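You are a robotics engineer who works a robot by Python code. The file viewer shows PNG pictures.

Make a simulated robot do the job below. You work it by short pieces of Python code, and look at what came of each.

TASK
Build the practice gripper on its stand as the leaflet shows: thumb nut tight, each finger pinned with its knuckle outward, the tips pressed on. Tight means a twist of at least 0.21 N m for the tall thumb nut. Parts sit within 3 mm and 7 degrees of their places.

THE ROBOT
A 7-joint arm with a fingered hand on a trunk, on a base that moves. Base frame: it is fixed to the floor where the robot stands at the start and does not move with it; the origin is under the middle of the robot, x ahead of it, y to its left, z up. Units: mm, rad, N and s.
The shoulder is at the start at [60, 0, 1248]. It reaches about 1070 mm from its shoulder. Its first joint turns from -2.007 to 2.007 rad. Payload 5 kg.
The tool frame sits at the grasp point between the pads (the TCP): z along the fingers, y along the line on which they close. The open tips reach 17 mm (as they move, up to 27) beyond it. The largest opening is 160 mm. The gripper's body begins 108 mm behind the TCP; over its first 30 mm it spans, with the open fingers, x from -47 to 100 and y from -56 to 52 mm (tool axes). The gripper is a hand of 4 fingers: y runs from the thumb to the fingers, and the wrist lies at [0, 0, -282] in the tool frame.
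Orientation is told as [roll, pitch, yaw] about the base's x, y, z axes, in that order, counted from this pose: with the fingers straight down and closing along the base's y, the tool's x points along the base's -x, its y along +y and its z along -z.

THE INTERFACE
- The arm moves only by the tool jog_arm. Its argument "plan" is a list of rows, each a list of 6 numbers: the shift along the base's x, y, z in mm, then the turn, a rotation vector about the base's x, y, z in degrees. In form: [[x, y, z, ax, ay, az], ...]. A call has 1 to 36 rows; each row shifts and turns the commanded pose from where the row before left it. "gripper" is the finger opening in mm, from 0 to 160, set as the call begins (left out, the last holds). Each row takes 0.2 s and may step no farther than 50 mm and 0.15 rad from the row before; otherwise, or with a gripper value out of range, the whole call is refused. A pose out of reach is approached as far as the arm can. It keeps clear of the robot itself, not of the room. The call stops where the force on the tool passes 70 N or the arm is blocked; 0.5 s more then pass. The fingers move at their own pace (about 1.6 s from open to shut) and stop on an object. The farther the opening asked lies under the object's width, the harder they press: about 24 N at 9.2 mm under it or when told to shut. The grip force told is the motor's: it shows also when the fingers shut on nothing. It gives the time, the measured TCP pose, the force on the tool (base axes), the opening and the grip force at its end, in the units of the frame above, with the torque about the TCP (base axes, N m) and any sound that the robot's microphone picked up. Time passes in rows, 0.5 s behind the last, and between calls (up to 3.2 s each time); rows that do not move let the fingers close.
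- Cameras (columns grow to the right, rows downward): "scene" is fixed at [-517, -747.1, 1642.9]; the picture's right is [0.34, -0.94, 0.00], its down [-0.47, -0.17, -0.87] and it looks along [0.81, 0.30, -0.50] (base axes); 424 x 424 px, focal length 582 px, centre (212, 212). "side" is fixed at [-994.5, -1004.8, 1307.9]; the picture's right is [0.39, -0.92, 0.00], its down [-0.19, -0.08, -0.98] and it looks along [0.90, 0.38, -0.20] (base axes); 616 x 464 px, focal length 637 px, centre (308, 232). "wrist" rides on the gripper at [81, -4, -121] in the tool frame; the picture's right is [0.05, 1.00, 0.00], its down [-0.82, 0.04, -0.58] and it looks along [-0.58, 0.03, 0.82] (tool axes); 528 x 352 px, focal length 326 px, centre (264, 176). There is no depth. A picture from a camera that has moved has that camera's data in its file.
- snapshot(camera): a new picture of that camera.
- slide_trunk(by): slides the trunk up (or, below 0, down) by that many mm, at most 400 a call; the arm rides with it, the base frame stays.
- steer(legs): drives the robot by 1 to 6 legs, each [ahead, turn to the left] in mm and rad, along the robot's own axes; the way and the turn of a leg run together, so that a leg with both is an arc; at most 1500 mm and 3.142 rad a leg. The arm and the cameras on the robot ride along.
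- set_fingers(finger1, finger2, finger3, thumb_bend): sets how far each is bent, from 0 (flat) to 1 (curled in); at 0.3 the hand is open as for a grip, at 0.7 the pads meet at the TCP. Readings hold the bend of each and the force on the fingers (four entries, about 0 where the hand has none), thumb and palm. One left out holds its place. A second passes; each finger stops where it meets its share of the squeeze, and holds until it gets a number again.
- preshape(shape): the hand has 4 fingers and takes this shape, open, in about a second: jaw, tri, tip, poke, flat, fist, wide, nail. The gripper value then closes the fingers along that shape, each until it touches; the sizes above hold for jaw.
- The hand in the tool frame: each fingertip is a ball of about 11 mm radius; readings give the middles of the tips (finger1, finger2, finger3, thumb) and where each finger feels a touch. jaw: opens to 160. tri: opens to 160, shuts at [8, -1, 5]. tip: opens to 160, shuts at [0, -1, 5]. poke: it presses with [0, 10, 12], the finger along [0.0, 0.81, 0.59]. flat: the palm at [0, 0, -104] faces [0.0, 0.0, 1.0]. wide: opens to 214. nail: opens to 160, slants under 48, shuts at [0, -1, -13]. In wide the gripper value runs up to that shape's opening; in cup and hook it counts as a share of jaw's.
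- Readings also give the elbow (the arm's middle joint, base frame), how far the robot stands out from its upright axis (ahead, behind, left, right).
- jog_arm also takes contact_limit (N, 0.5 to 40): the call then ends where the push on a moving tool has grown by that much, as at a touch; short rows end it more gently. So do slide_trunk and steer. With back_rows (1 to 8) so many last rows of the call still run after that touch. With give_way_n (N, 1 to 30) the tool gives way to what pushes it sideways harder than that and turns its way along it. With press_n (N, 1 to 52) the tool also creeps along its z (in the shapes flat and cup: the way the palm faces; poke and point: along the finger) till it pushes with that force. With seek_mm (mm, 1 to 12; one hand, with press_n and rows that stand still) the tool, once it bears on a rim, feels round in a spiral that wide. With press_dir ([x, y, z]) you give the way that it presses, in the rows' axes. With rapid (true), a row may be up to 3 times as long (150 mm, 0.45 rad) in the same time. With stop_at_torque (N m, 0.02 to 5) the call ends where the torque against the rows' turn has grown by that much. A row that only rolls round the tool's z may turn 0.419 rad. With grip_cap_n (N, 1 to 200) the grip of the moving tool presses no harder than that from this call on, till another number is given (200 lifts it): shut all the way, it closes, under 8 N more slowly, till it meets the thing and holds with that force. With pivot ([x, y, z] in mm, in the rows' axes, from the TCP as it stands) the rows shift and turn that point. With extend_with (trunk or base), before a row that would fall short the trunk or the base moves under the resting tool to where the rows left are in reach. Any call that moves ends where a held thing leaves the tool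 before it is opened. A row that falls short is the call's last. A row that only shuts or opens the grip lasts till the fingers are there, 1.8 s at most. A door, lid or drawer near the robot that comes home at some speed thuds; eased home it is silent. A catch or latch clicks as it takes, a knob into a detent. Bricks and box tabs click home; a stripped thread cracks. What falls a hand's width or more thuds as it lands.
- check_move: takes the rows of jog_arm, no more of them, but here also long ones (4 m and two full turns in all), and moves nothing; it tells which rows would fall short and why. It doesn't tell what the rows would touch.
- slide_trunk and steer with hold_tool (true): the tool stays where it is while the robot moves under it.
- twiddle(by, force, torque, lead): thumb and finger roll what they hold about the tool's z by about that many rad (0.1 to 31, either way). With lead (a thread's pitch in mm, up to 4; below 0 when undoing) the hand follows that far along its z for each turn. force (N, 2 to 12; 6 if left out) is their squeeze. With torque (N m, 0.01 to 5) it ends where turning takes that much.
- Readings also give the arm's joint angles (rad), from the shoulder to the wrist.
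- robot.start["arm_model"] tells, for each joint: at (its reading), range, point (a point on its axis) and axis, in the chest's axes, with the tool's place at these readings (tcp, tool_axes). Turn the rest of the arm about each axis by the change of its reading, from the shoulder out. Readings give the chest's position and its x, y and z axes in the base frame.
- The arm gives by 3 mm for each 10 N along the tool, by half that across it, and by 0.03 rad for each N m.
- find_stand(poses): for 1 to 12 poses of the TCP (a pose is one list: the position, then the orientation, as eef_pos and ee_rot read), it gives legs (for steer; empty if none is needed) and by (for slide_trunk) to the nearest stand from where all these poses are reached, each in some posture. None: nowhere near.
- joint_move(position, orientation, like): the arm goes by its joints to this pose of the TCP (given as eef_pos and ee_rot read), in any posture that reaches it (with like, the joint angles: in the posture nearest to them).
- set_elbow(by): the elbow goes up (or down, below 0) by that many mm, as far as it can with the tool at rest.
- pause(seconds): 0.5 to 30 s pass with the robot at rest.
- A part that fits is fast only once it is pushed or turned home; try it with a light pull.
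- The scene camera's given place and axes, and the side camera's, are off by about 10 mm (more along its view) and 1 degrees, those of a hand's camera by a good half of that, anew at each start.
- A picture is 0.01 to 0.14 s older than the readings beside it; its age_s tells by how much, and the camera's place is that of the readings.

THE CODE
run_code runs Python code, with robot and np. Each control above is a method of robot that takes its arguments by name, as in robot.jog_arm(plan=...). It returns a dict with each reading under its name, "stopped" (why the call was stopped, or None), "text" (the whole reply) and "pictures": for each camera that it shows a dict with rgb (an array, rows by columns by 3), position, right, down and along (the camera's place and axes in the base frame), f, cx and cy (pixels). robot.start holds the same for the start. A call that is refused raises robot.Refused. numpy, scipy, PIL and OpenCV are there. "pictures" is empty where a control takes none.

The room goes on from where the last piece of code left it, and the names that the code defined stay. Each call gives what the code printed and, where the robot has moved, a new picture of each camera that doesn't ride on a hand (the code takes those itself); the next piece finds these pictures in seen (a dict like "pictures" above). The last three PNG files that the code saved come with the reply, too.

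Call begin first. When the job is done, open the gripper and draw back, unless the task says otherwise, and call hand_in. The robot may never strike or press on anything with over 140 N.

Request:
begin()

```text
The code runs in /workdir/runs/start0.
clock: 0.0
eef_pos: [222.0, -585.5, 1056.2]
ee_rot: [-0.001, -0.001, 0.0]
force: [0.0, 0.0, 0.6]
moment: [-0.02, -0.03, -0.03]
width: 159.9
finger_force: 0.0
shape: jaw
bend: [0.3, 0.3, 0.3, 0.3]
finger forces: [0.0, 0.1, 0.0, 0.0, 0.0, 0.0]
fingertips: [[30.5, 89.9, 6.9], [0.1, 90.2, 6.6], [-29.7, 89.3, 6.3], [-0.3, -91.8, 4.2]]
joint angles: [0.831, 0.757, -0.691, 1.543, 0.199, 1.218, 2.712]
elbow: [233.9, -229.9, 1505.9]
trunk travel left (down, up): [-857.0, 133.0]
robot x, y, heading: [1.4, 2.5, 0.004]
stands out: [309.0, 302.0, 345.0, 694.0]
chest position: [-0.1, -0.7, 1247.5]
chest axes: [[1.0, 0.0, 0.0], [0.0, 1.0, 0.0001], [0.0, -0.0001, 1.0]]
at 0 s; pictures: scene, side
```

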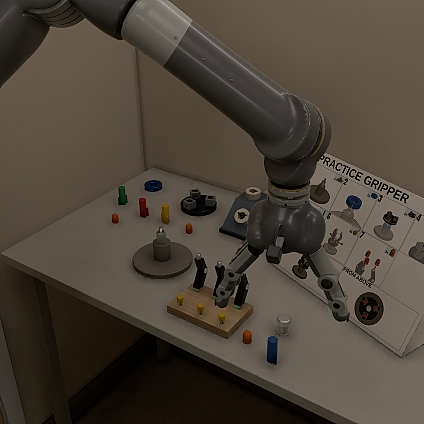

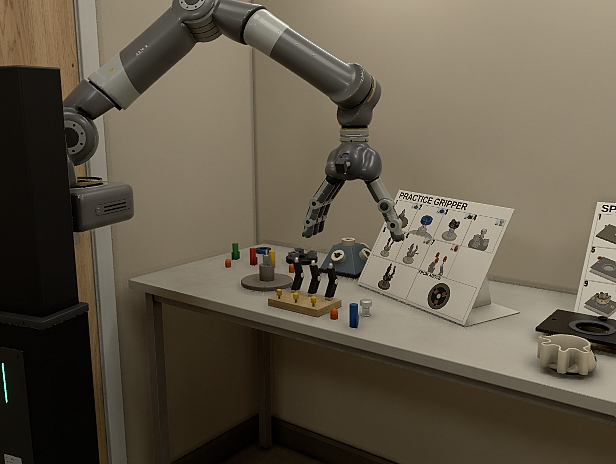

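```python
import numpy as np
from PIL import Image
s=robot.start
for k,v in s.items():
    if k!='pictures': print(k, v)
for k,p in s['pictures'].items():
    print(k,{a:b for a,b in p.items() if a!='rgb'})
r=robot.snapshot(camera='wrist')
print(r.keys())
p=r['pictures']['wrist']
print({a:b for a,b in p.items() if a!='rgb'})
Image.fromarray(p['rgb']).resize((1056,704),Image.LANCZOS).save('w.png')
Image.fromarray(s['pictures']['scene']['rgb']).resize((1272,1272),Image.LANCZOS).save('sc.png')
Image.fromarray(s['pictures']['side']['rgb']).crop((200,160,616,400)).resize((1664,960),Image.LANCZOS).save('si.png')
```

```text
stopped None
text clock: 0.0
eef_pos: [222.0, -585.5, 1056.2]
ee_rot: [-0.001, -0.001, 0.0]
force: [0.0, 0.0, 0.6]
moment: [-0.02, -0.03, -0.03]
width: 159.9
finger_force: 0.0
shape: jaw
bend: [0.3, 0.3, 0.3, 0.3]
finger forces: [0.0, 0.1, 0.0, 0.0, 0.0, 0.0]
fingertips: [[30.5, 89.9, 6.9], [0.1, 90.2, 6.6], [-29.7, 89.3, 6.3], [-0.3, -91.8, 4.2]]
joint angles: [0.831, 0.757, -0.691, 1.543, 0.199, 1.218, 2.712]
elbow: [233.9, -229.9, 1505.9]
trunk travel left (down, up): [-857.0, 133.0]
robot x, y, heading: [1.4, 2.5, 0.004]
stands out: [309.0, 302.0, 345.0, 694.0]
chest position: [-0.1, -0.7, 1247.5]
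chest axes: [[1.0, 0.0, 0.0], [0.0, 1.0, 0.0001], [0.0, -0.0001, 1.0]]
clock 0.0
eef_pos [222.0, -585.5, 1056.2]
ee_rot [-0.001, -0.001, 0.0]
force [0.0, 0.0, 0.6]
moment [-0.02, -0.03, -0.03]
width 159.9
finger_force 0.0
shape jaw
bend [0.3, 0.3, 0.3, 0.3]
finger forces [0.0, 0.1, 0.0, 0.0, 0.0, 0.0]
fingertips [[30.5, 89.9, 6.9], [0.1, 90.2, 6.6], [-29.7, 89.3, 6.3], [-0.3, -91.8, 4.2]]
joint angles [0.831, 0.757, -0.691, 1.543, 0.199, 1.218, 2.712]
elbow [233.9, -229.9, 1505.9]
trunk travel left (down, up) [-857.0, 133.0]
robot x, y, heading [1.4, 2.5, 0.004]
stands out [309.0, 302.0, 345.0, 694.0]
chest position [-0.1, -0.7, 1247.5]
chest axes [[1.0, 0.0, 0.0], [0.0, 1.0, 0.0001], [0.0, -0.0001, 1.0]]
arm_model {'at': [0.83008, 0.75765, -0.69167, 1.54322, 0.19897, 1.21824, 2.71224], 'range': [[-1.95477, 1.95477], [-0.31416, 2.70526], [-2.56563, 2.56563], [0.03491, 2.56563], [-2.86234, 2.86234], [-2.86234, 2.86234], [-3.00197, 3.00197]], 'point': [[60.0, 0.2, -99.9], [60.0, 0.2, 0.1], [113.8, -58.7, 84.4], [235.7, -229.3, 260.2], [244.0, -356.3, 225.5], [222.6, -585.4, 89.4], [222.6, -585.4, 19.4]], 'axis': [[0.0, -0.0001, -1.0], [0.738, 0.6749, -0.0001], [0.4638, -0.5071, 0.7265], [0.881, 0.1777, -0.4384], [-0.0803, -0.8571, -0.5089], [0.7875, -0.3606, -0.4998], [0.0003, -0.0002, -1.0]], 'slides': [False, False, False, False, False, False, False], 'tcp': [222.7, -585.5, -192.3], 'tool_axes': [[-1.0, 0.0001, -0.0003], [0.0001, 1.0, -0.0002], [0.0003, -0.0002, -1.0]]}
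scene {'position': array([-517. , -747.1, 1642.9]), 'right': array([ 0.3414, -0.9399,  0.    ]), 'down': array([-0.47  , -0.1707, -0.866 ]), 'along': array([ 0.814 ,  0.2957, -0.5001]), 'f': 582.5, 'cx': 212.0, 'cy': 212.0, 'age_s': 0.071}
wrist {'position': array([ 142.6, -589.3, 1177.6]), 'right': array([-0.0527,  0.9986,  0.0011]), 'down': array([0.8149, 0.0424, 0.5781]), 'along': array([ 0.5772,  0.0313, -0.816 ]), 'f': 326.2, 'cx': 264.0, 'cy': 176.0, 'age_s': 0.09}
side {'position': array([ -994.5, -1004.8,  1307.9]), 'right': array([ 0.3864, -0.9224,  0.    ]), 'down': array([-0.1857, -0.0778, -0.9795]), 'along': array([ 0.9035,  0.3784, -0.2013]), 'f': 637.4, 'cx': 308.0, 'cy': 232.0, 'age_s': 0.09}
dict_keys(['stopped', 'text', 'taken', 'pictures'])
{'position': array([ 142.6, -589.3, 1177.6]), 'right': array([-0.0527,  0.9986,  0.0011]), 'down': array([0.8149, 0.0424, 0.5781]), 'along': array([ 0.5772,  0.0313, -0.816 ]), 'f': 326.2, 'cx': 264.0, 'cy': 176.0, 'age_s': 0.09}
at 0 s; pictures: w.png, sc.png, si.png
```

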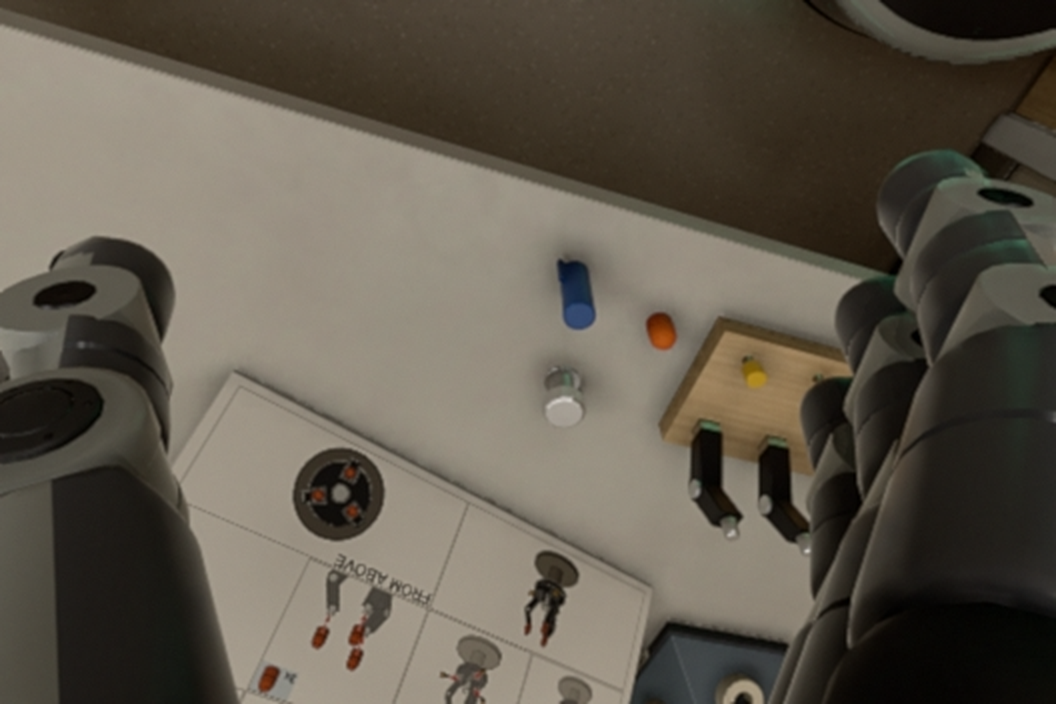

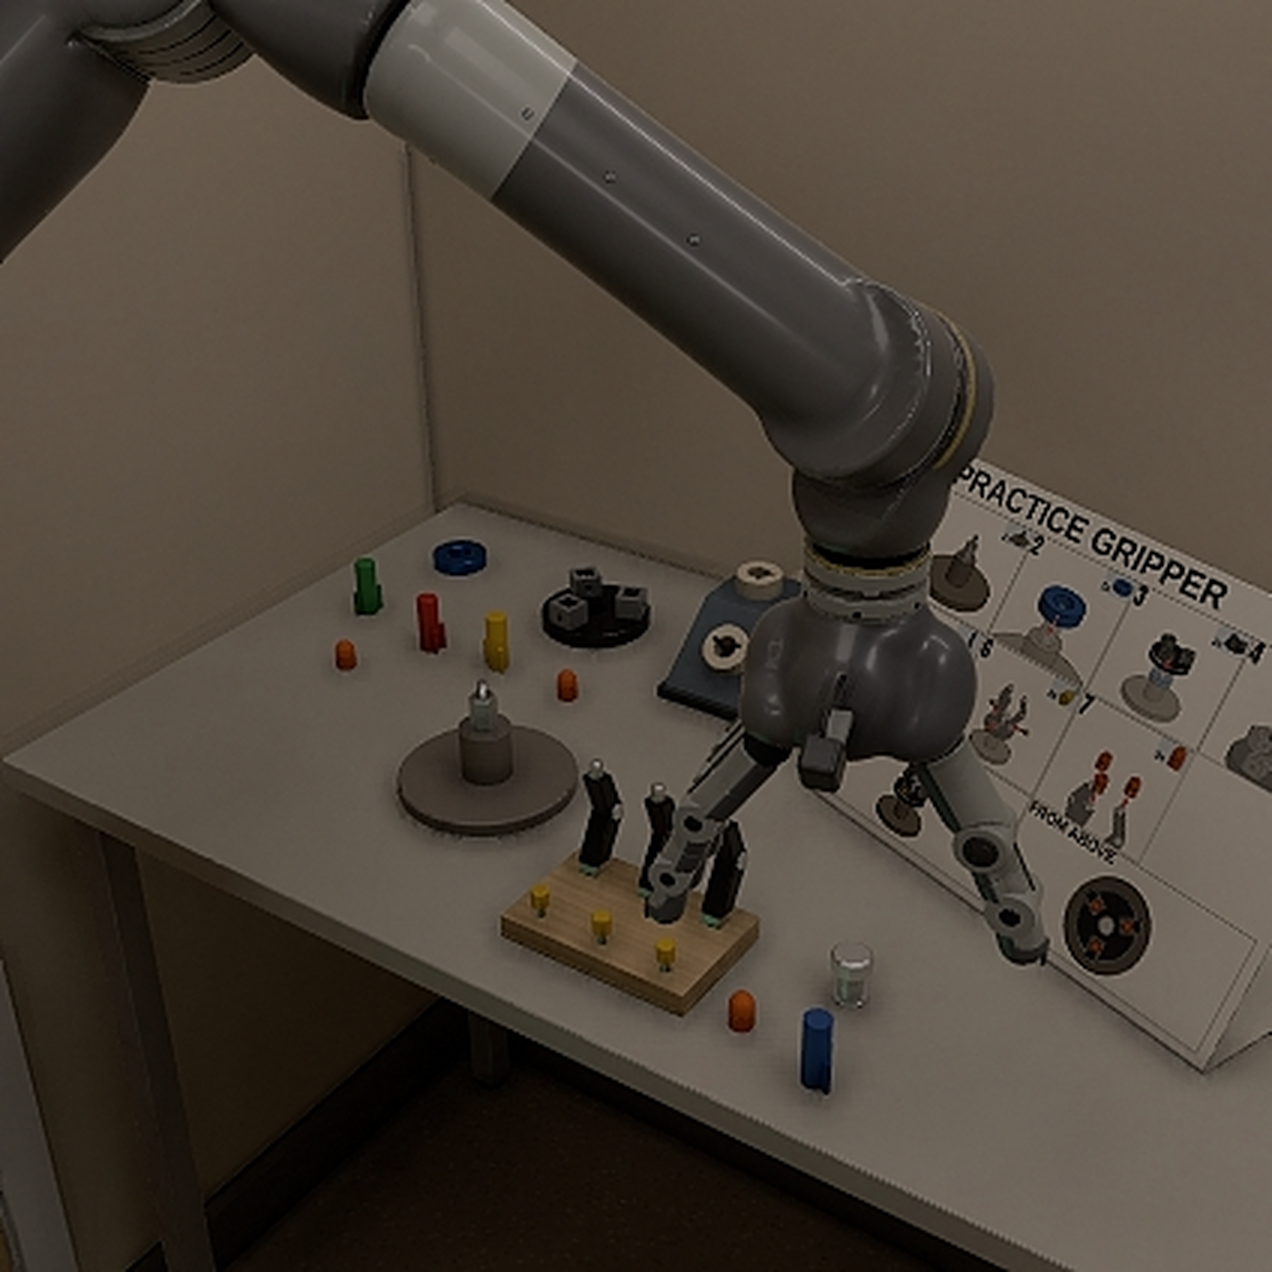

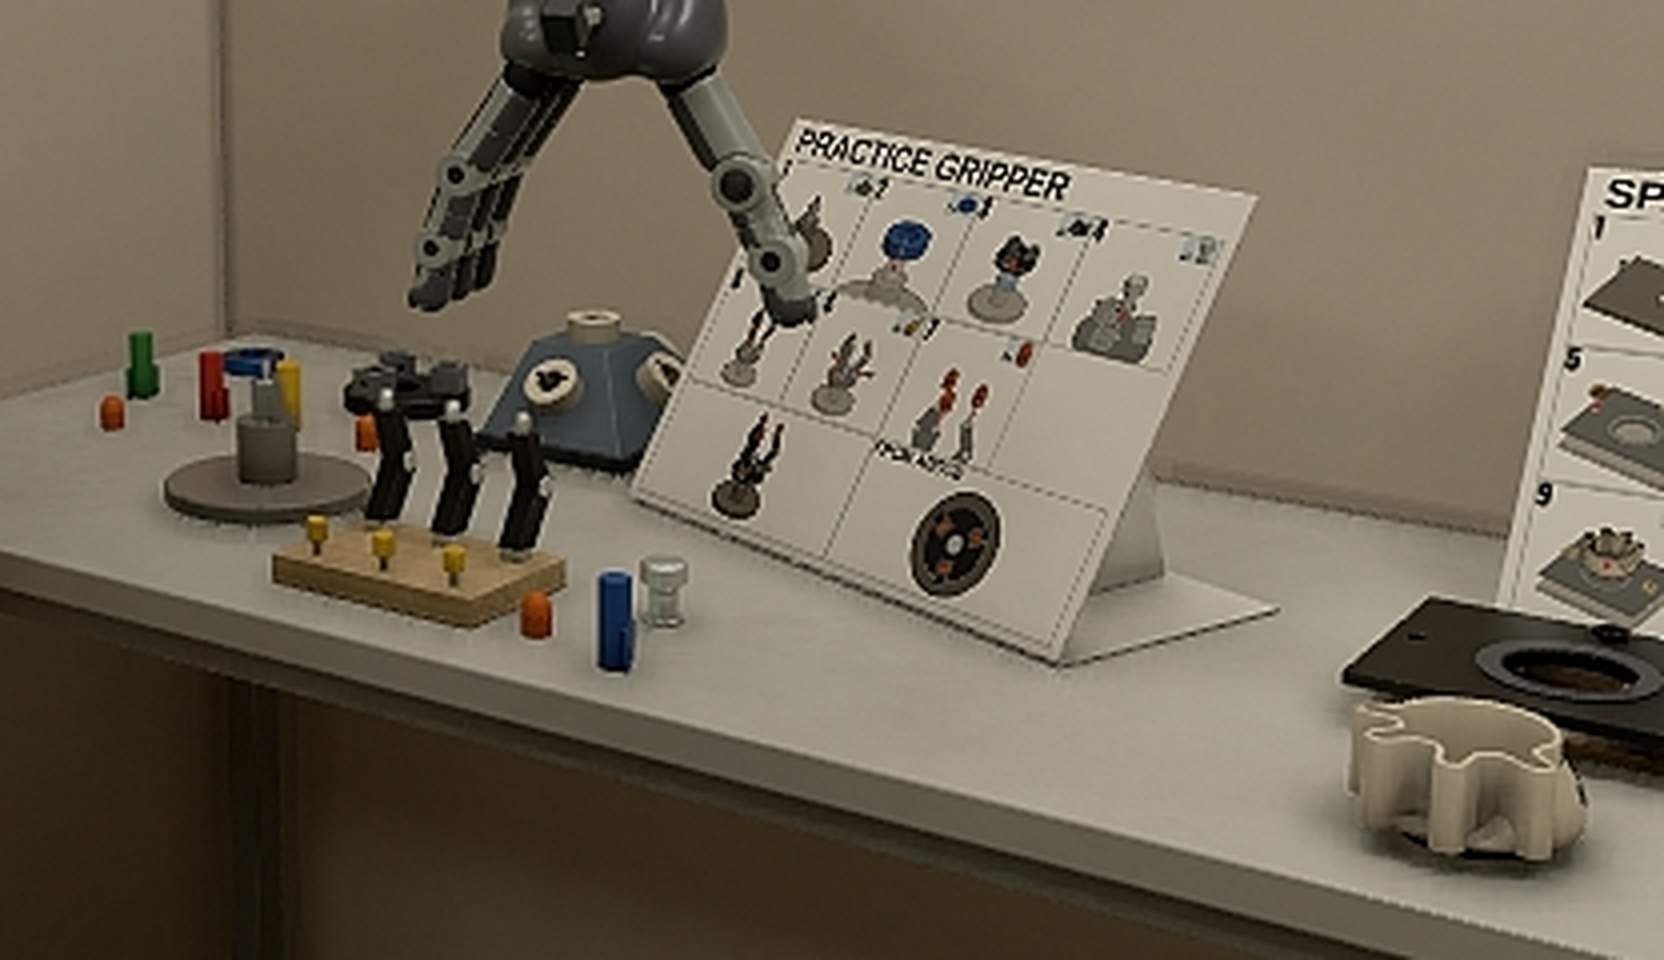

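```python
import cv2
from scipy.spatial.transform import Rotation as Rot
from PIL import ImageDraw
np.set_printoptions(precision=2,suppress=True,linewidth=160)
def ray(c,u,v):
    d=np.array(c['along'])+np.array(c['right'])*(u-c['cx'])/c['f']+np.array(c['down'])*(v-c['cy'])/c['f']
    return np.array(c['position'],float), d/np.linalg.norm(d)
def tri(obs):
    A=np.zeros((3,3));b=np.zeros(3);rs=[]
    for c,u,v in obs:
        o,d=ray(c,u,v);M=np.eye(3)-np.outer(d,d);A+=M;b+=M@o;rs.append((o,M))
    x=np.linalg.solve(A,b)
    return x,np.array([np.linalg.norm(M@(x-o)) for o,M in rs])
def proj(c,P):
    d=np.array(P,float)-c['position'];z=d@c['along']
    return np.stack([c['cx']+c['f']*(d@c['right'])/z,c['cy']+c['f']*(d@c['down'])/z],-1)
def onz(c,u,v,z):
    o,d=ray(c,u,v);return o+d*(z-o[2])/d[2]
SC=s['pictures']['scene'];SI=s['pictures']['side'];W0=p
def sc(u,v):return (SC,u/3,v/3)
def si(u,v):return (SI,200+u/4,160+v/4)
def w0(u,v):return (W0,u/2,v/2)
print('bluepeg top',tri([sc(817,1016),si(615,577),w0(579,315)]))
print('nut top',tri([sc(852,955),si(664,563),w0(565,410)]))
print('leaflet corner R',tri([sc(1203,1070),si(1058,665),w0(235,372)]))
print('leaflet corner L',tri([si(632,497),w0(652,588)]))
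print('board corner',tri([sc(683,997),si(472,601),w0(722,318)]))
print('tip3',tri([sc(742,1010),si(536,614),w0(661,331)]))
print('stand top',tri([sc(483,683),si(265,367)]))
print('ring',tri([sc(460,555),si(254,360)]))
print('palm',tri([sc(596,612),si(407,392)]))
print('tip1',tri([sc(345,655),si(112,413)]))
print('tip2',tri([sc(567,685),si(367,433)]))
print('leaf top L',tri([sc(935,440),si(797,117)]))
```

```text
bluepeg top (array([ 349.59, -554.69,  845.5 ]), array([5.51, 2.2 , 7.28]))
nut top (array([ 440.12, -555.92,  826.81]), array([7.05, 2.49, 8.73]))
leaflet corner R (array([ 448.82, -799.23,  789.51]), array([9.62, 4.91, 6.98]))
leaflet corner L (array([ 703.11, -443.21,  785.81]), array([7.47, 7.47]))
board corner (array([ 365.87, -457.32,  815.88]), array([3.67, 3.92, 7.38]))
tip3 (array([ 383.01, -493.52,  805.07]), array([6.25, 2.26, 8.18]))
stand top (array([ 601.75, -205.97,  884.01]), array([0.32, 0.32]))
ring (array([964.95, -12.26, 792.77]), array([1.48, 1.48]))
palm (array([ 887.48, -194.49,  799.03]), array([0.3, 0.3]))
tip1 (array([727.98,  -3.93, 800.  ]), array([2.05, 2.05]))
tip2 (array([ 747.26, -220.59,  800.95]), array([0.2, 0.2]))
leaf top L (array([ 849.76, -523.28, 1049.15]), array([3.88, 3.88]))
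at 0 s; pictures: none, as the robot has not moved
```

```python
R0=np.diag([-1.,1,-1])
ST={'r':s}
def Rof(e): return Rot.from_euler('xyz',e).as_matrix()@R0
def eof(R): return Rot.from_matrix(R@R0.T).as_euler('xyz')
def pose(r=None):
    r=r or ST['r']; return np.array(r['eef_pos'],float),Rof(r['ee_rot'])
def brief(r,extra=()):
    print('t',r['clock'],'pos',r['eef_pos'],'rot',r['ee_rot'],'F',r['force'],'M',r['moment'],'w',r['width'],'ff',r['finger_force'],'stop',r['stopped'])
    for k in extra: print('  ',k,r.get(k))
def upd(r,show=True):
    ST['r']=r
    if show: brief(r)
    return r
def rows_to(P,R,step=40,astep=7.5,frm=None):
    p0,Rc=frm or pose()
    d=np.array(P,float)-p0
    rv=np.degrees(Rot.from_matrix(R@Rc.T).as_rotvec())
    n=int(max(1,np.ceil(np.linalg.norm(d)/step),np.ceil(np.linalg.norm(rv)/astep)))
    return [list(map(float,np.r_[d/n,rv/n]))]*n
def go(P,R=None,step=40,astep=7.5,show=True,**kw):
    if R is None: R=pose()[1]
    rows=rows_to(P,R,step,astep)
    while rows:
        r=upd(robot.jog_arm(plan=rows[:36],**kw),show); rows=rows[36:]
        if r['stopped']: break
    return r
def snap(cam='wrist'):
    return robot.snapshot(camera=cam)['pictures'][cam]
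def save(c,name,scale=2,box=None,rot=False,gain=1.0):
    im=Image.fromarray(np.clip(c['rgb'].astype(float)*gain,0,255).astype(np.uint8))
    if box: im=im.crop(box)
    im=im.resize((int(im.width*scale),int(im.height*scale)),Image.BICUBIC)
    if rot: im=im.rotate(180)
    im.save(name)
def Ryp(yaw,pitch=0,roll=0): return Rof(np.radians([roll,pitch,yaw]))
# camera in tool frame
p0,Rc=pose(s)
CAMP=Rc.T@(W0['position']-p0); CAMR=Rc.T@np.stack([W0['right'],W0['down'],W0['along']],1)
print(CAMP,CAMR)
def tcp_for_view(target,dist,R):
    a=R@CAMR[:,2]; cp=np.array(target)-a*dist
    return cp-R@CAMP
for nm,(u,v) in dict(cornerFL=(5,762),cornerBL=(465,503),edge=(1250,1272)).items(): print(nm,onz(*sc(u,v),787))
R=Ryp(-35.5,-20)
P=tcp_for_view([650,-660,925],330,R);print(P,R@CAMR[:,2])
print(robot.check_move(plan=rows_to(P,R))['text'])
```

```text
[  79.28   -3.92 -121.48] [[ 0.05 -0.82 -0.58]
 [ 1.    0.04  0.03]
 [-0.   -0.58  0.82]]
cornerFL [482.37 200.45 787.  ]
cornerBL [1092.26   42.71  787.  ]
edge [ 283.91 -848.58  787.  ]
[ 520.06 -575.51 1026.12] [ 0.69 -0.45 -0.57]
would fall short: row 8 (row 8: joint 7 at its end (1 is at the shoulder); short by 11.0 mm and 0.035 rad; another posture of the arm reaches the last pose; with extend_with the robot looks for a place from which the rows are in reach)
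fingertips at the last pose, as now bent (base frame): [[552.0, -488.0, 1008.0], [575.0, -504.0, 1018.0], [598.0, -520.0, 1029.0], [469.0, -652.0, 1021.0]]
at 0 s; pictures: scene, side
```

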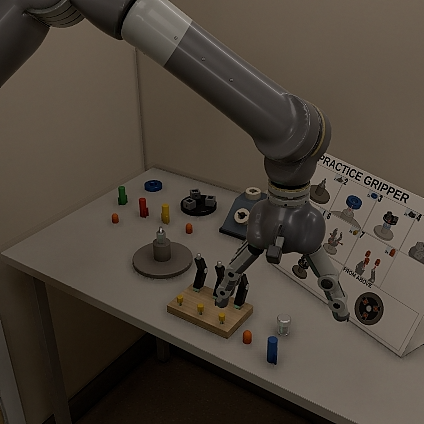

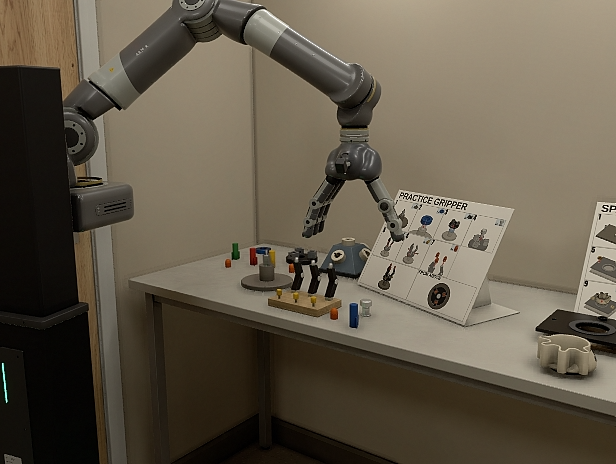

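```python
R=Ryp(-25,-20)
P=tcp_for_view([650,-660,930],340,R);print(P,R@CAMR[:,2])
c=robot.check_move(plan=rows_to(P,R));print(c['text'])
if 'fall short' not in c['text'] or 'no row' in c['text'].lower():
    go(P,R); print(ST['r']['joint angles'])
    L1=snap(); save(L1,'w.png',3,rot=True,gain=1.3)
```

```text
[ 499.26 -597.43 1036.82] [ 0.76 -0.32 -0.57]
every row is in reach
fingertips at the last pose, as now bent (base frame): [[514.0, -505.0, 1019.0], [540.0, -517.0, 1029.0], [566.0, -529.0, 1040.0], [462.0, -682.0, 1032.0]]
t 2.0 pos [500.5, -596.6, 1037.0] rot [0.0, -0.345, -0.437] F [-0.5, -0.7, 0.3] M [0.04, 0.0, 0.0] w 159.9 ff 0.1 stop None
[0.36, 1.257, -1.297, 1.328, 1.087, 1.511, 3.018]
at 2 s; pictures: scene, side, w.png
```

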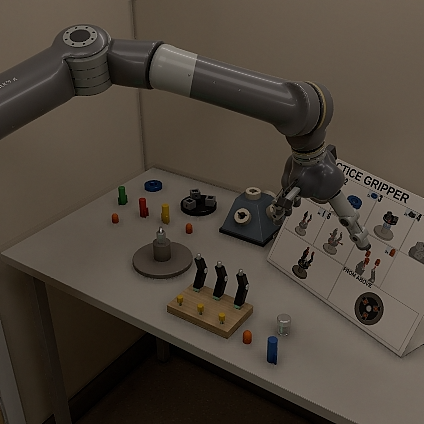

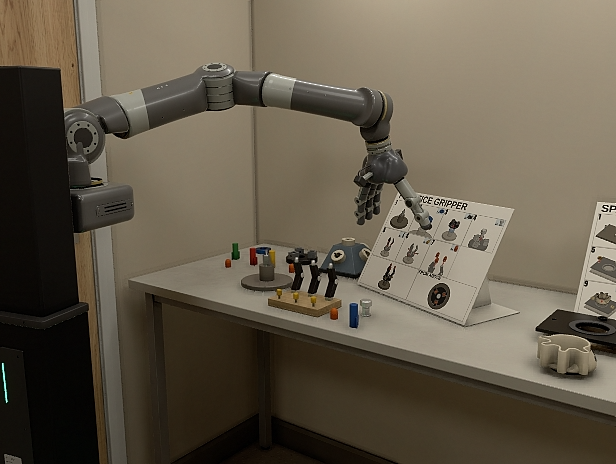

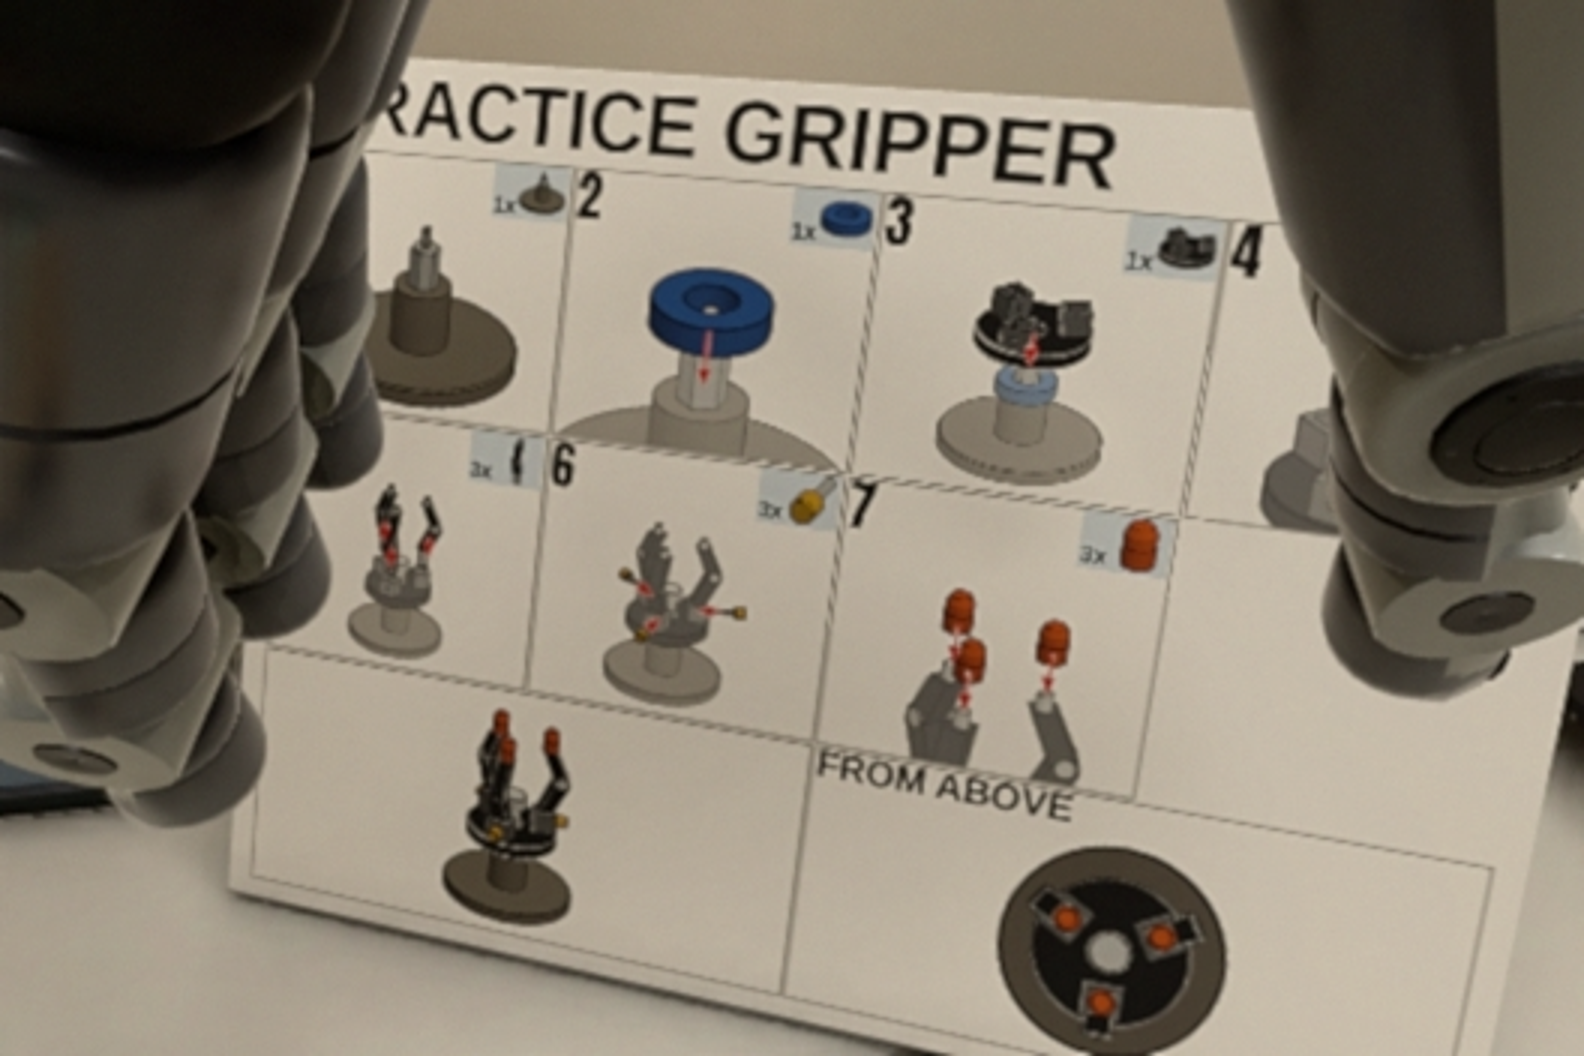

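```python
A=np.array([448.8,-799.2,789]);B=np.array([703,-443,786.]);C=np.array([850,-523,1049.])
nL=np.cross(B-A,C-A);nL/=np.linalg.norm(nL); nL*=np.sign(nL[2]);print(nL)
def onplane(c,u,v,p,n):
    o,d=ray(c,u,v);return o+d*((p-o)@n)/(d@n)
def lf(x,y): return onplane(L1,528-x/3,352-y/3,A,nL)
R=Ryp(-20,-20)
ims=[]
for nm,(x,y) in dict(p4=(1330,400),p6=(600,560),pf=(520,780)).items():
    T=lf(x,y);P=tcp_for_view(T,225,R)
    tips=np.array(ST['r']['fingertips'])@R.T+P
    print(nm,T,P,(tips-A)@nL,tips[:,2])
    c=robot.check_move(plan=rows_to(P,R));print(c['text'][:200])
```

```text
[-0.69  0.49  0.53]
p4 [ 586.76 -817.    982.8 ] [ 521.11 -796.62 1024.05] [110.36  93.25  75.6   52.6 ] [1008.16 1017.67 1028.61 1020.21]
would fall short: row 3, 4, 5, 6 (row 3: joint 7 at its end (1 is at the shoulder); short by 20.0 mm and 0.0 rad; no clear posture reaches the last pose from here; it does with the tool turned by [-0.
p6 [ 685.92 -599.03  908.48] [ 620.27 -578.65  949.73] [110.36  93.25  75.6   52.6 ] [933.84 943.35 954.3  945.89]
would fall short: row 3, 4 (row 3: joint 7 at its end (1 is at the shoulder); short by 27.0 mm and 0.017 rad; another posture of the arm reaches the last pose; with extend_with the robot looks for a p
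pf [ 660.16 -555.62  835.19] [ 594.52 -535.24  876.44] [110.36  93.25  75.6   52.6 ] [860.55 870.06 881.01 872.6 ]
would fall short: row 4, 5 (row 4: joint 7 at its end (1 is at the shoulder); short by 5.0 mm and 0.0 rad; another posture of the arm reaches the last pose; with extend_with the robot looks for a plac
at 2 s; pictures: scene, side
```

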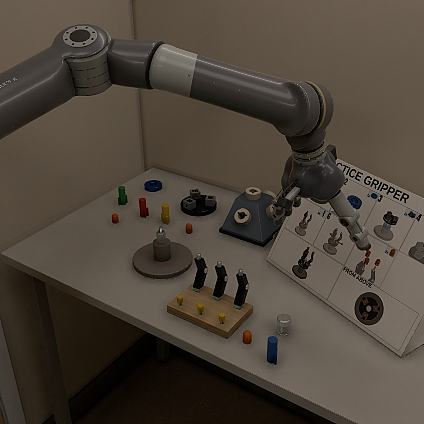

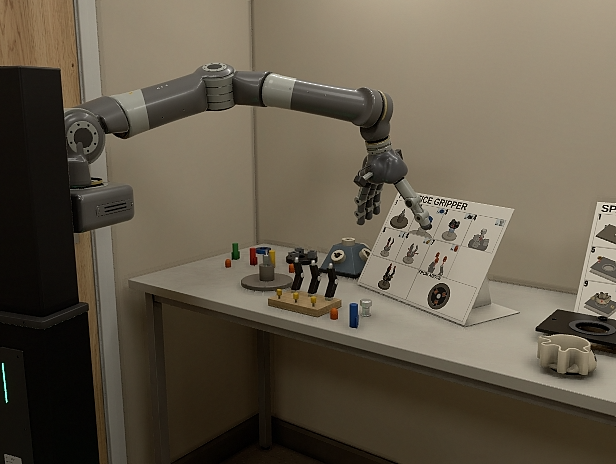

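```python
def okmove(P,R):
    t=robot.check_move(plan=rows_to(P,R)[:36])['text']
    if 'every row is in reach' not in t: print('CHECK:',t[:400]); return False
    return True
R=Ryp(-3,-20)
LP={}
for nm,(x,y) in dict(p4=(1330,400),p6=(570,600)).items():
    T=lf(x,y);P=tcp_for_view(T,240,R)
    tips=np.array(ST['r']['fingertips'])@R.T+P
    print(nm,T,P,(tips-A)@nL,tips[:,2])
    if okmove(P,R):
        go(P,R); LP[nm]=snap(); save(LP[nm],nm+'.png',3,rot=True,gain=1.3)
```

```text
p4 [ 586.76 -817.    982.8 ] [ 505.7  -816.54 1032.6 ] [133.54 119.25 104.59  37.15] [1016.71 1026.22 1037.17 1028.76]
CHECK: would fall short: row 4, 5, 6 (row 4: joint 7 at its end (1 is at the shoulder); short by 34.0 mm and 0.052 rad; no clear posture reaches the last pose from here; with extend_with the robot looks for a place from which the rows are in reach)
fingertips at the last pose, as now bent (base frame): [[484.0, -726.0, 1016.0], [512.0, -728.0, 1026.0], [540.0, -729.0, 1036.0], [502.0, -910.0, 1028.0]]
p6 [ 684.39 -586.14  894.59] [ 603.33 -585.68  944.39] [133.54 119.25 104.59  37.15] [928.5  938.01 948.96 940.55]
t 3.3 pos [606.1, -589.0, 944.0] rot [0.002, -0.352, -0.052] F [-0.2, 0.2, -0.3] M [-0.03, 0.03, -0.04] w 159.9 ff 0.1 stop None
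at 3 s; pictures: scene, side, p6.png
```

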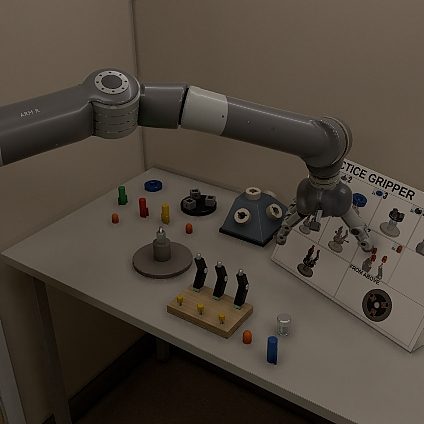

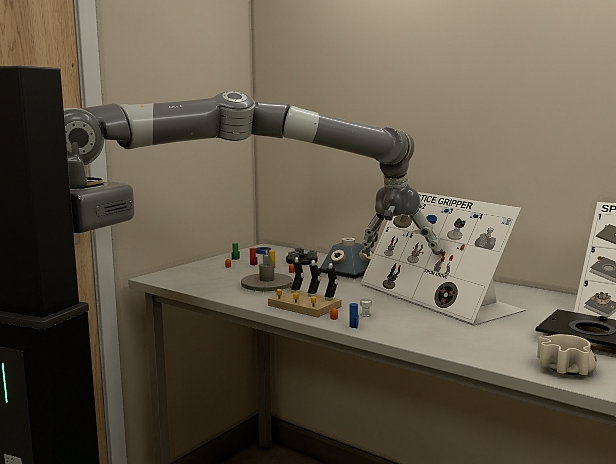

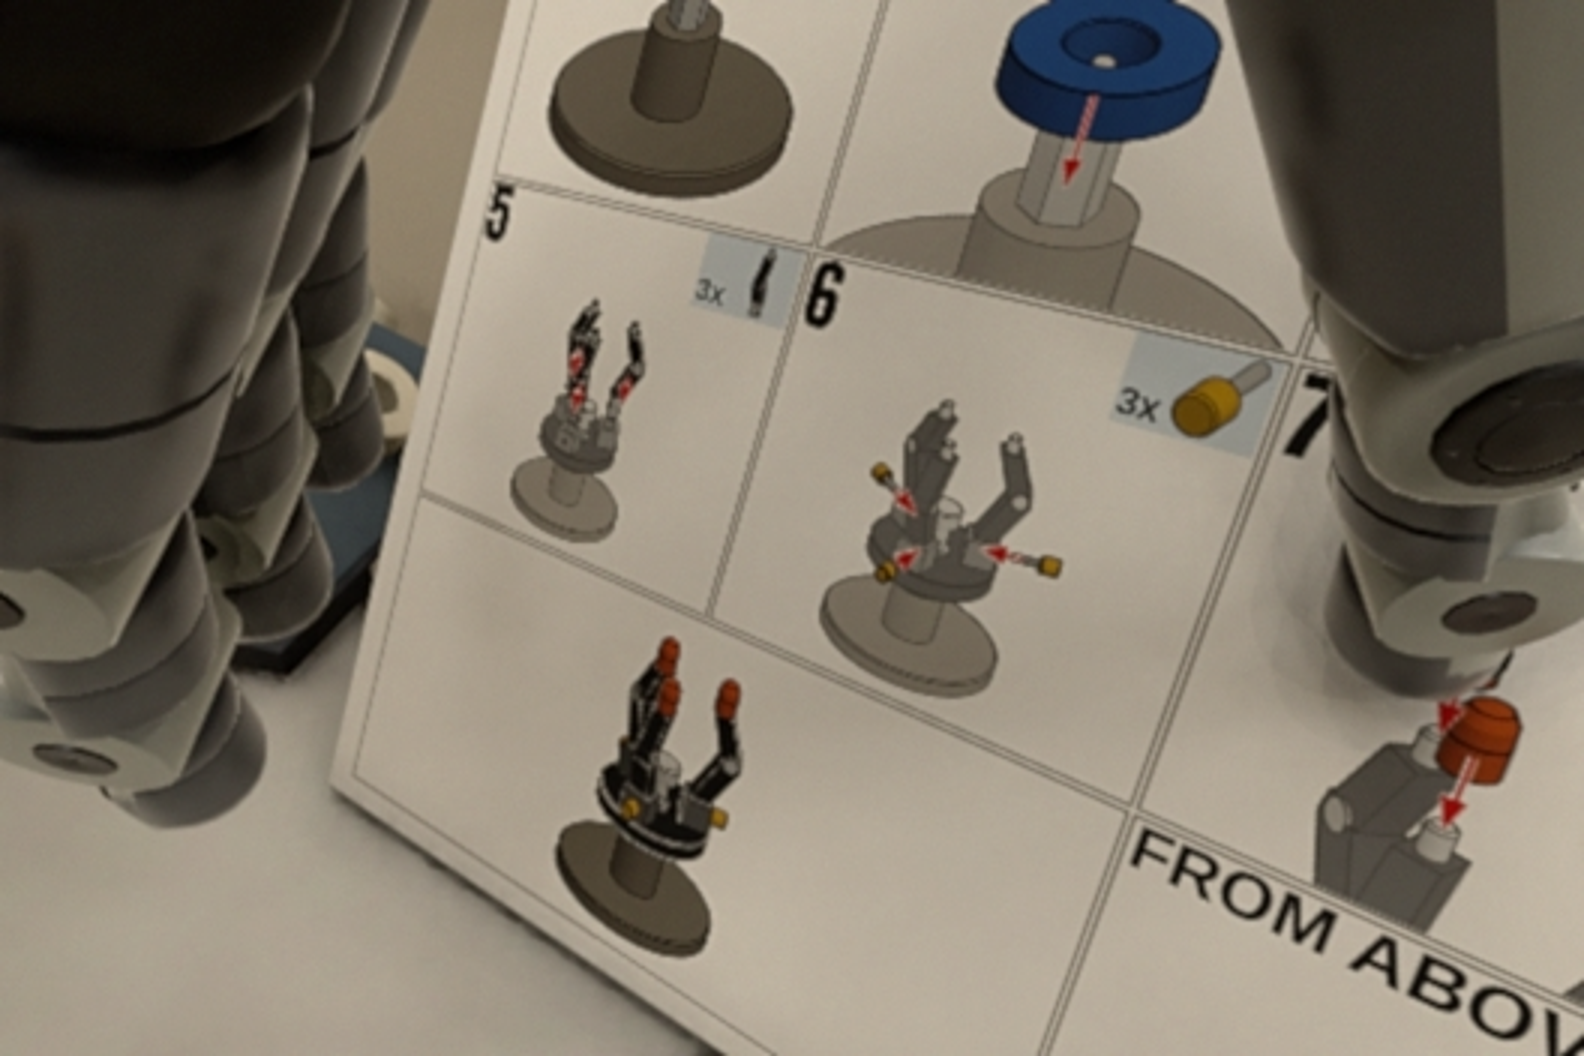

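```python
P,R=pose()
go(P+np.array([-0.69,0.49,0.53])*90,R,step=25)
a=snap('scene');b=snap('side')
def sbs(ims,name,scale,box,gain=1.0):
    out=[np.array(Image.fromarray(np.clip(i['rgb']*float(gain),0,255).astype(np.uint8)).crop(box).resize((int((box[2]-box[0])*scale),int((box[3]-box[1])*scale)),Image.BICUBIC)) for i in ims]
    Image.fromarray(np.hstack(out)).save(name)
sbs([SC,a],'a.png',4,(240,140,424,380),1.6)
sbs([SI,b],'b.png',4,(340,180,540,340))
```

```text
t 4.6 pos [543.7, -543.2, 989.9] rot [0.0, -0.356, -0.051] F [-0.5, -1.1, -0.2] M [0.01, 0.01, -0.01] w 159.9 ff 0.1 stop None
at 5 s; pictures: scene, side, a.png, b.png
```

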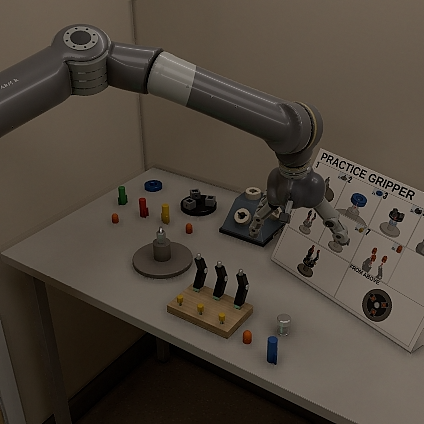

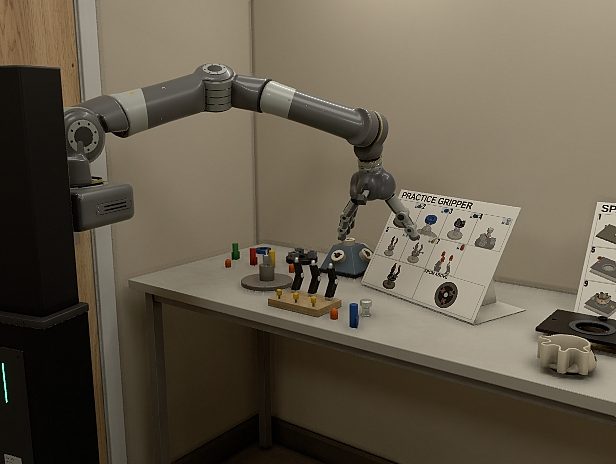

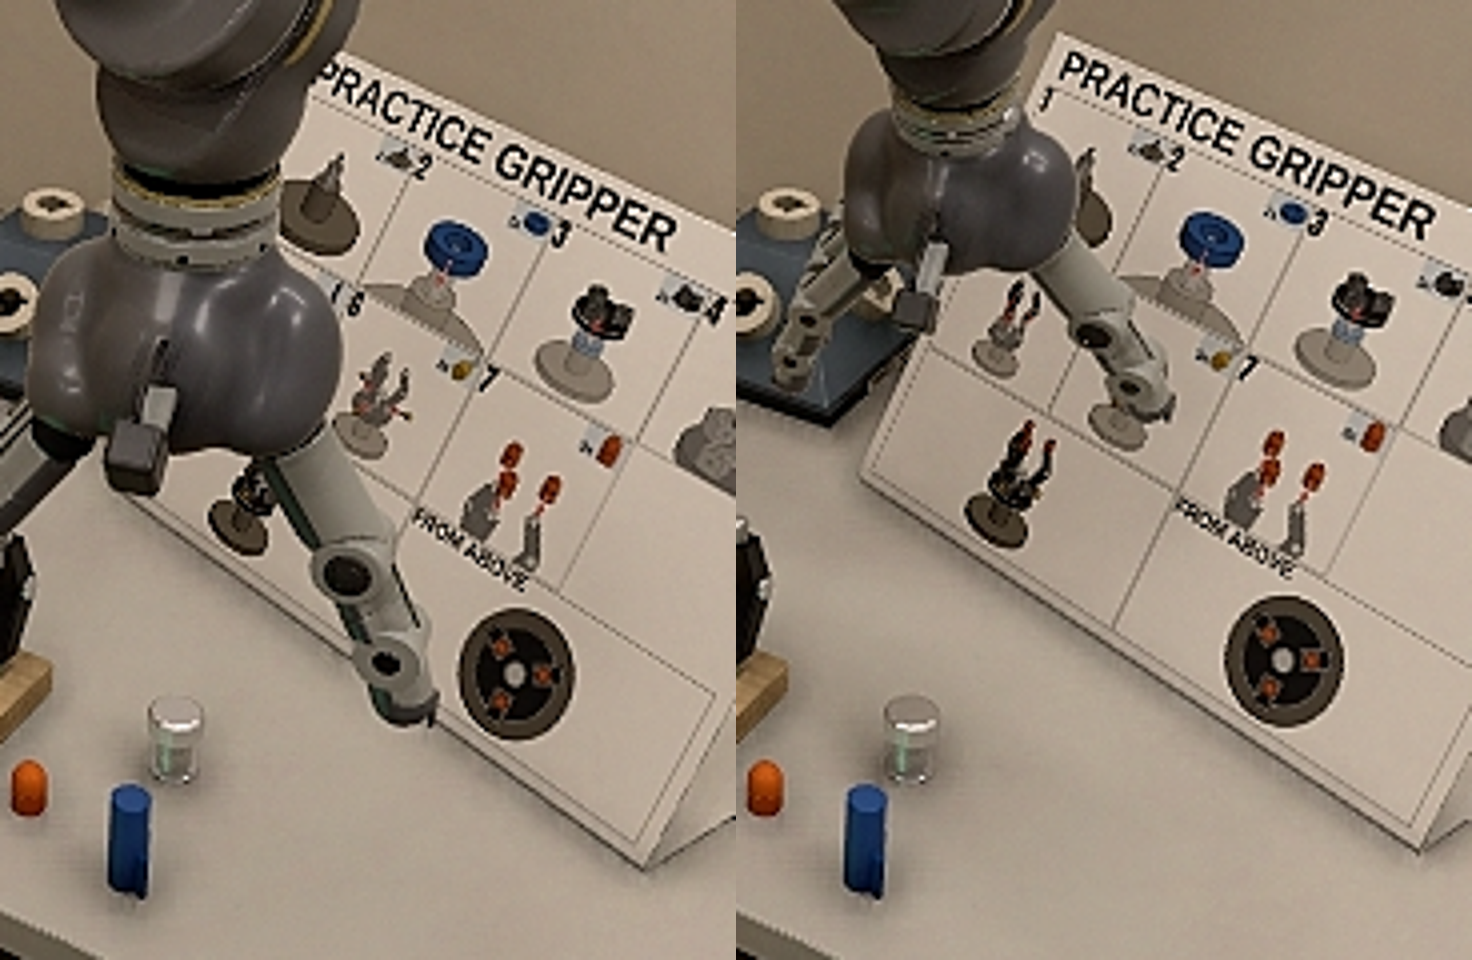

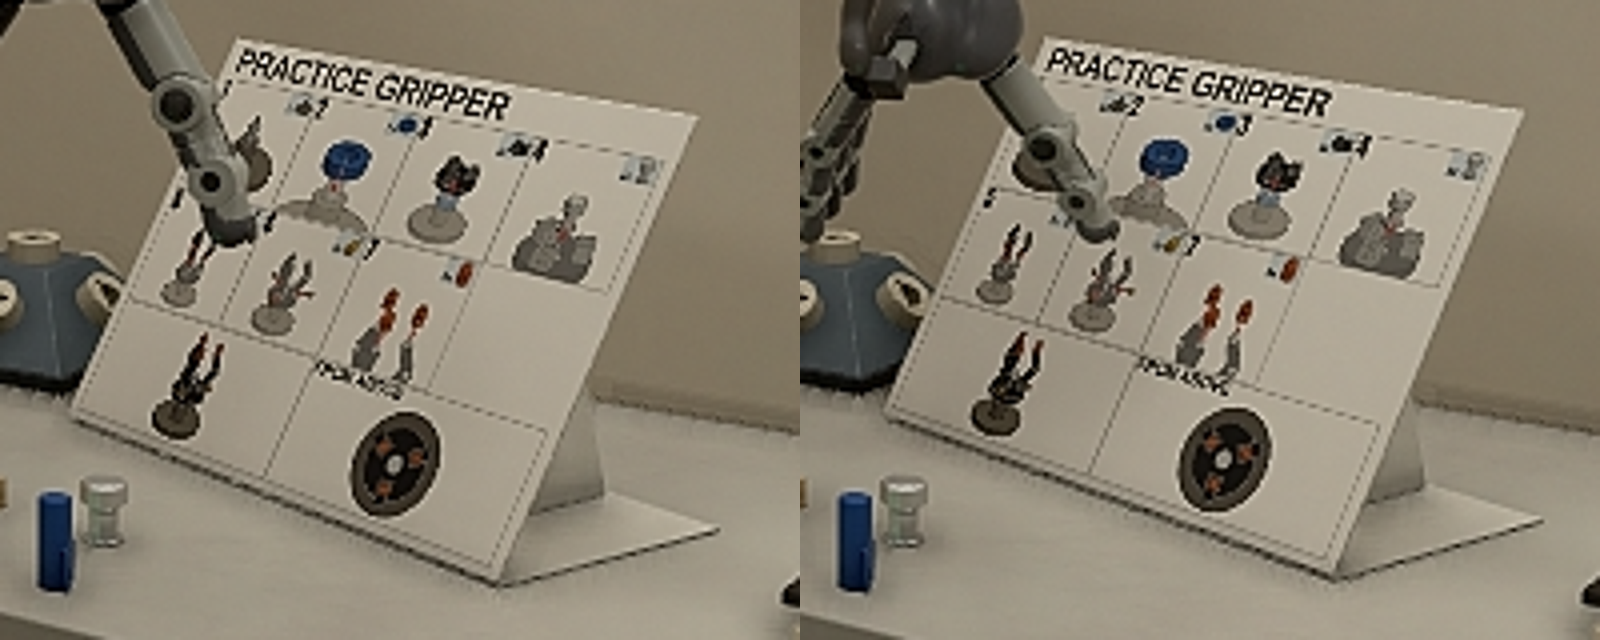

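```python
for z in (787,810):
    r0=onz(SC,240+645/4,140+868/4,z); r1=onz(SC,240+(1420-736)/4,140+850/4,z)
    l0=onz(SC,240+105/4,140+488/4,z); l1=onz(SC,240+(860-736)/4,140+480/4,z)
    print(r0,r1,r1-r0,l0,l1,l1-l0)
print(ST['r']['text'])
```

```text
[ 449.23 -809.48  787.  ] [ 469.63 -827.47  787.  ] [ 20.4  -17.99   0.  ] [ 683.11 -458.77  787.  ] [ 695.94 -467.87  787.  ] [12.83 -9.1   0.  ]
[ 423.26 -807.8   810.  ] [ 443.11 -825.31  810.  ] [ 19.85 -17.51   0.  ] [ 650.86 -466.52  810.  ] [ 663.35 -475.37  810.  ] [12.49 -8.86  0.  ]
clock: 4.6
eef_pos: [543.7, -543.2, 989.9]
ee_rot: [0.0, -0.356, -0.051]
force: [-0.5, -1.1, -0.2]
moment: [0.01, 0.01, -0.01]
width: 159.9
finger_force: 0.1
shape: jaw
bend: [0.3, 0.3, 0.3, 0.3]
finger forces: [0.1, 0.0, 0.0, 0.1, 0.1, 0.0]
fingertips: [[29.7, 90.1, 6.1], [0.8, 90.2, 6.5], [-30.1, 90.3, 6.1], [0.7, -92.6, 4.3]]
joint angles: [0.339, 1.258, -1.169, 1.335, 1.089, 1.51, 2.669]
elbow: [399.4, -159.5, 1352.8]
joints allow a turn about the tool's z of: [0.349, -6.283]
trunk travel left (down, up): [-857.0, 133.0]
robot x, y, heading: [1.4, 2.5, 0.004]
stands out: [592.0, 302.0, 345.0, 652.0]
chest position: [-0.3, -1.2, 1249.2]
chest axes: [[1.0, 0.0, -0.0001], [0.0, 1.0, 0.0002], [0.0001, -0.0002, 1.0]]
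at 5 s; pictures: none, as the robot has not moved
```

```python
V={}
def shot(name,n=1):
    cs=[snap() for i in range(n)]
    c=dict(cs[-1]); 
    if n>1: c['rgb']=np.mean([x['rgb'] for x in cs],0).round().astype(np.uint8)
    c['P'],c['R']=pose(); V[name]=c; return c
go([470,-400,1060],Ryp(10))
upd(robot.preshape(shape='wide'))
for nm,P,R in [('a',[470,-350,1030],Ryp(15)),('b',[500,-300,1030],Ryp(90)),('c',[500,-300,1030],Ryp(180))]:
    if okmove(P,R):
        go(P,R); upd(robot.pause(seconds=0.5),False); print(ST['r']['joint angles'],ST['r']['eef_pos']); save(shot(nm),nm+'.png',2.5,gain=1.3)
```

```text
t 6.1 pos [471.5, -402.7, 1062.5] rot [-0.005, 0.001, 0.173] F [1.3, -0.8, 0.7] M [0.02, -0.02, -0.01] w 159.9 ff 0.1 stop None
t 7.0 pos [471.5, -402.4, 1062.2] rot [-0.001, 0.004, 0.171] F [0.9, -0.2, -0.2] M [0.01, 0.01, 0.01] w 214.0 ff 0.1 stop None
t 7.9 pos [468.1, -350.3, 1025.8] rot [-0.001, 0.002, 0.261] F [0.1, -0.3, 0.6] M [0.02, -0.01, -0.05] w 214.1 ff 0.0 stop None
[-0.18, 1.084, -1.325, 1.82, 0.707, 1.471, 2.524] [468.2, -350.3, 1025.8]
t 11.0 pos [497.8, -295.4, 1033.3] rot [0.006, -0.002, 1.573] F [-0.2, 0.7, 0.3] M [0.0, -0.01, -0.02] w 214.1 ff 0.0 stop None
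[-0.192, 0.82, -1.068, 1.843, 0.515, 1.204, 1.573] [498.9, -296.8, 1032.2]
t 14.3 pos [499.3, -300.1, 1028.7] rot [-0.002, -0.002, -3.138] F [-0.6, 0.2, 0.3] M [-0.02, -0.01, 0.01] w 214.1 ff 0.0 stop None
[0.084, 0.623, -0.658, 1.836, 0.225, 1.0, 0.321] [499.4, -300.3, 1028.5]
at 15 s; pictures: scene, side, a.png, b.png, c.png
```

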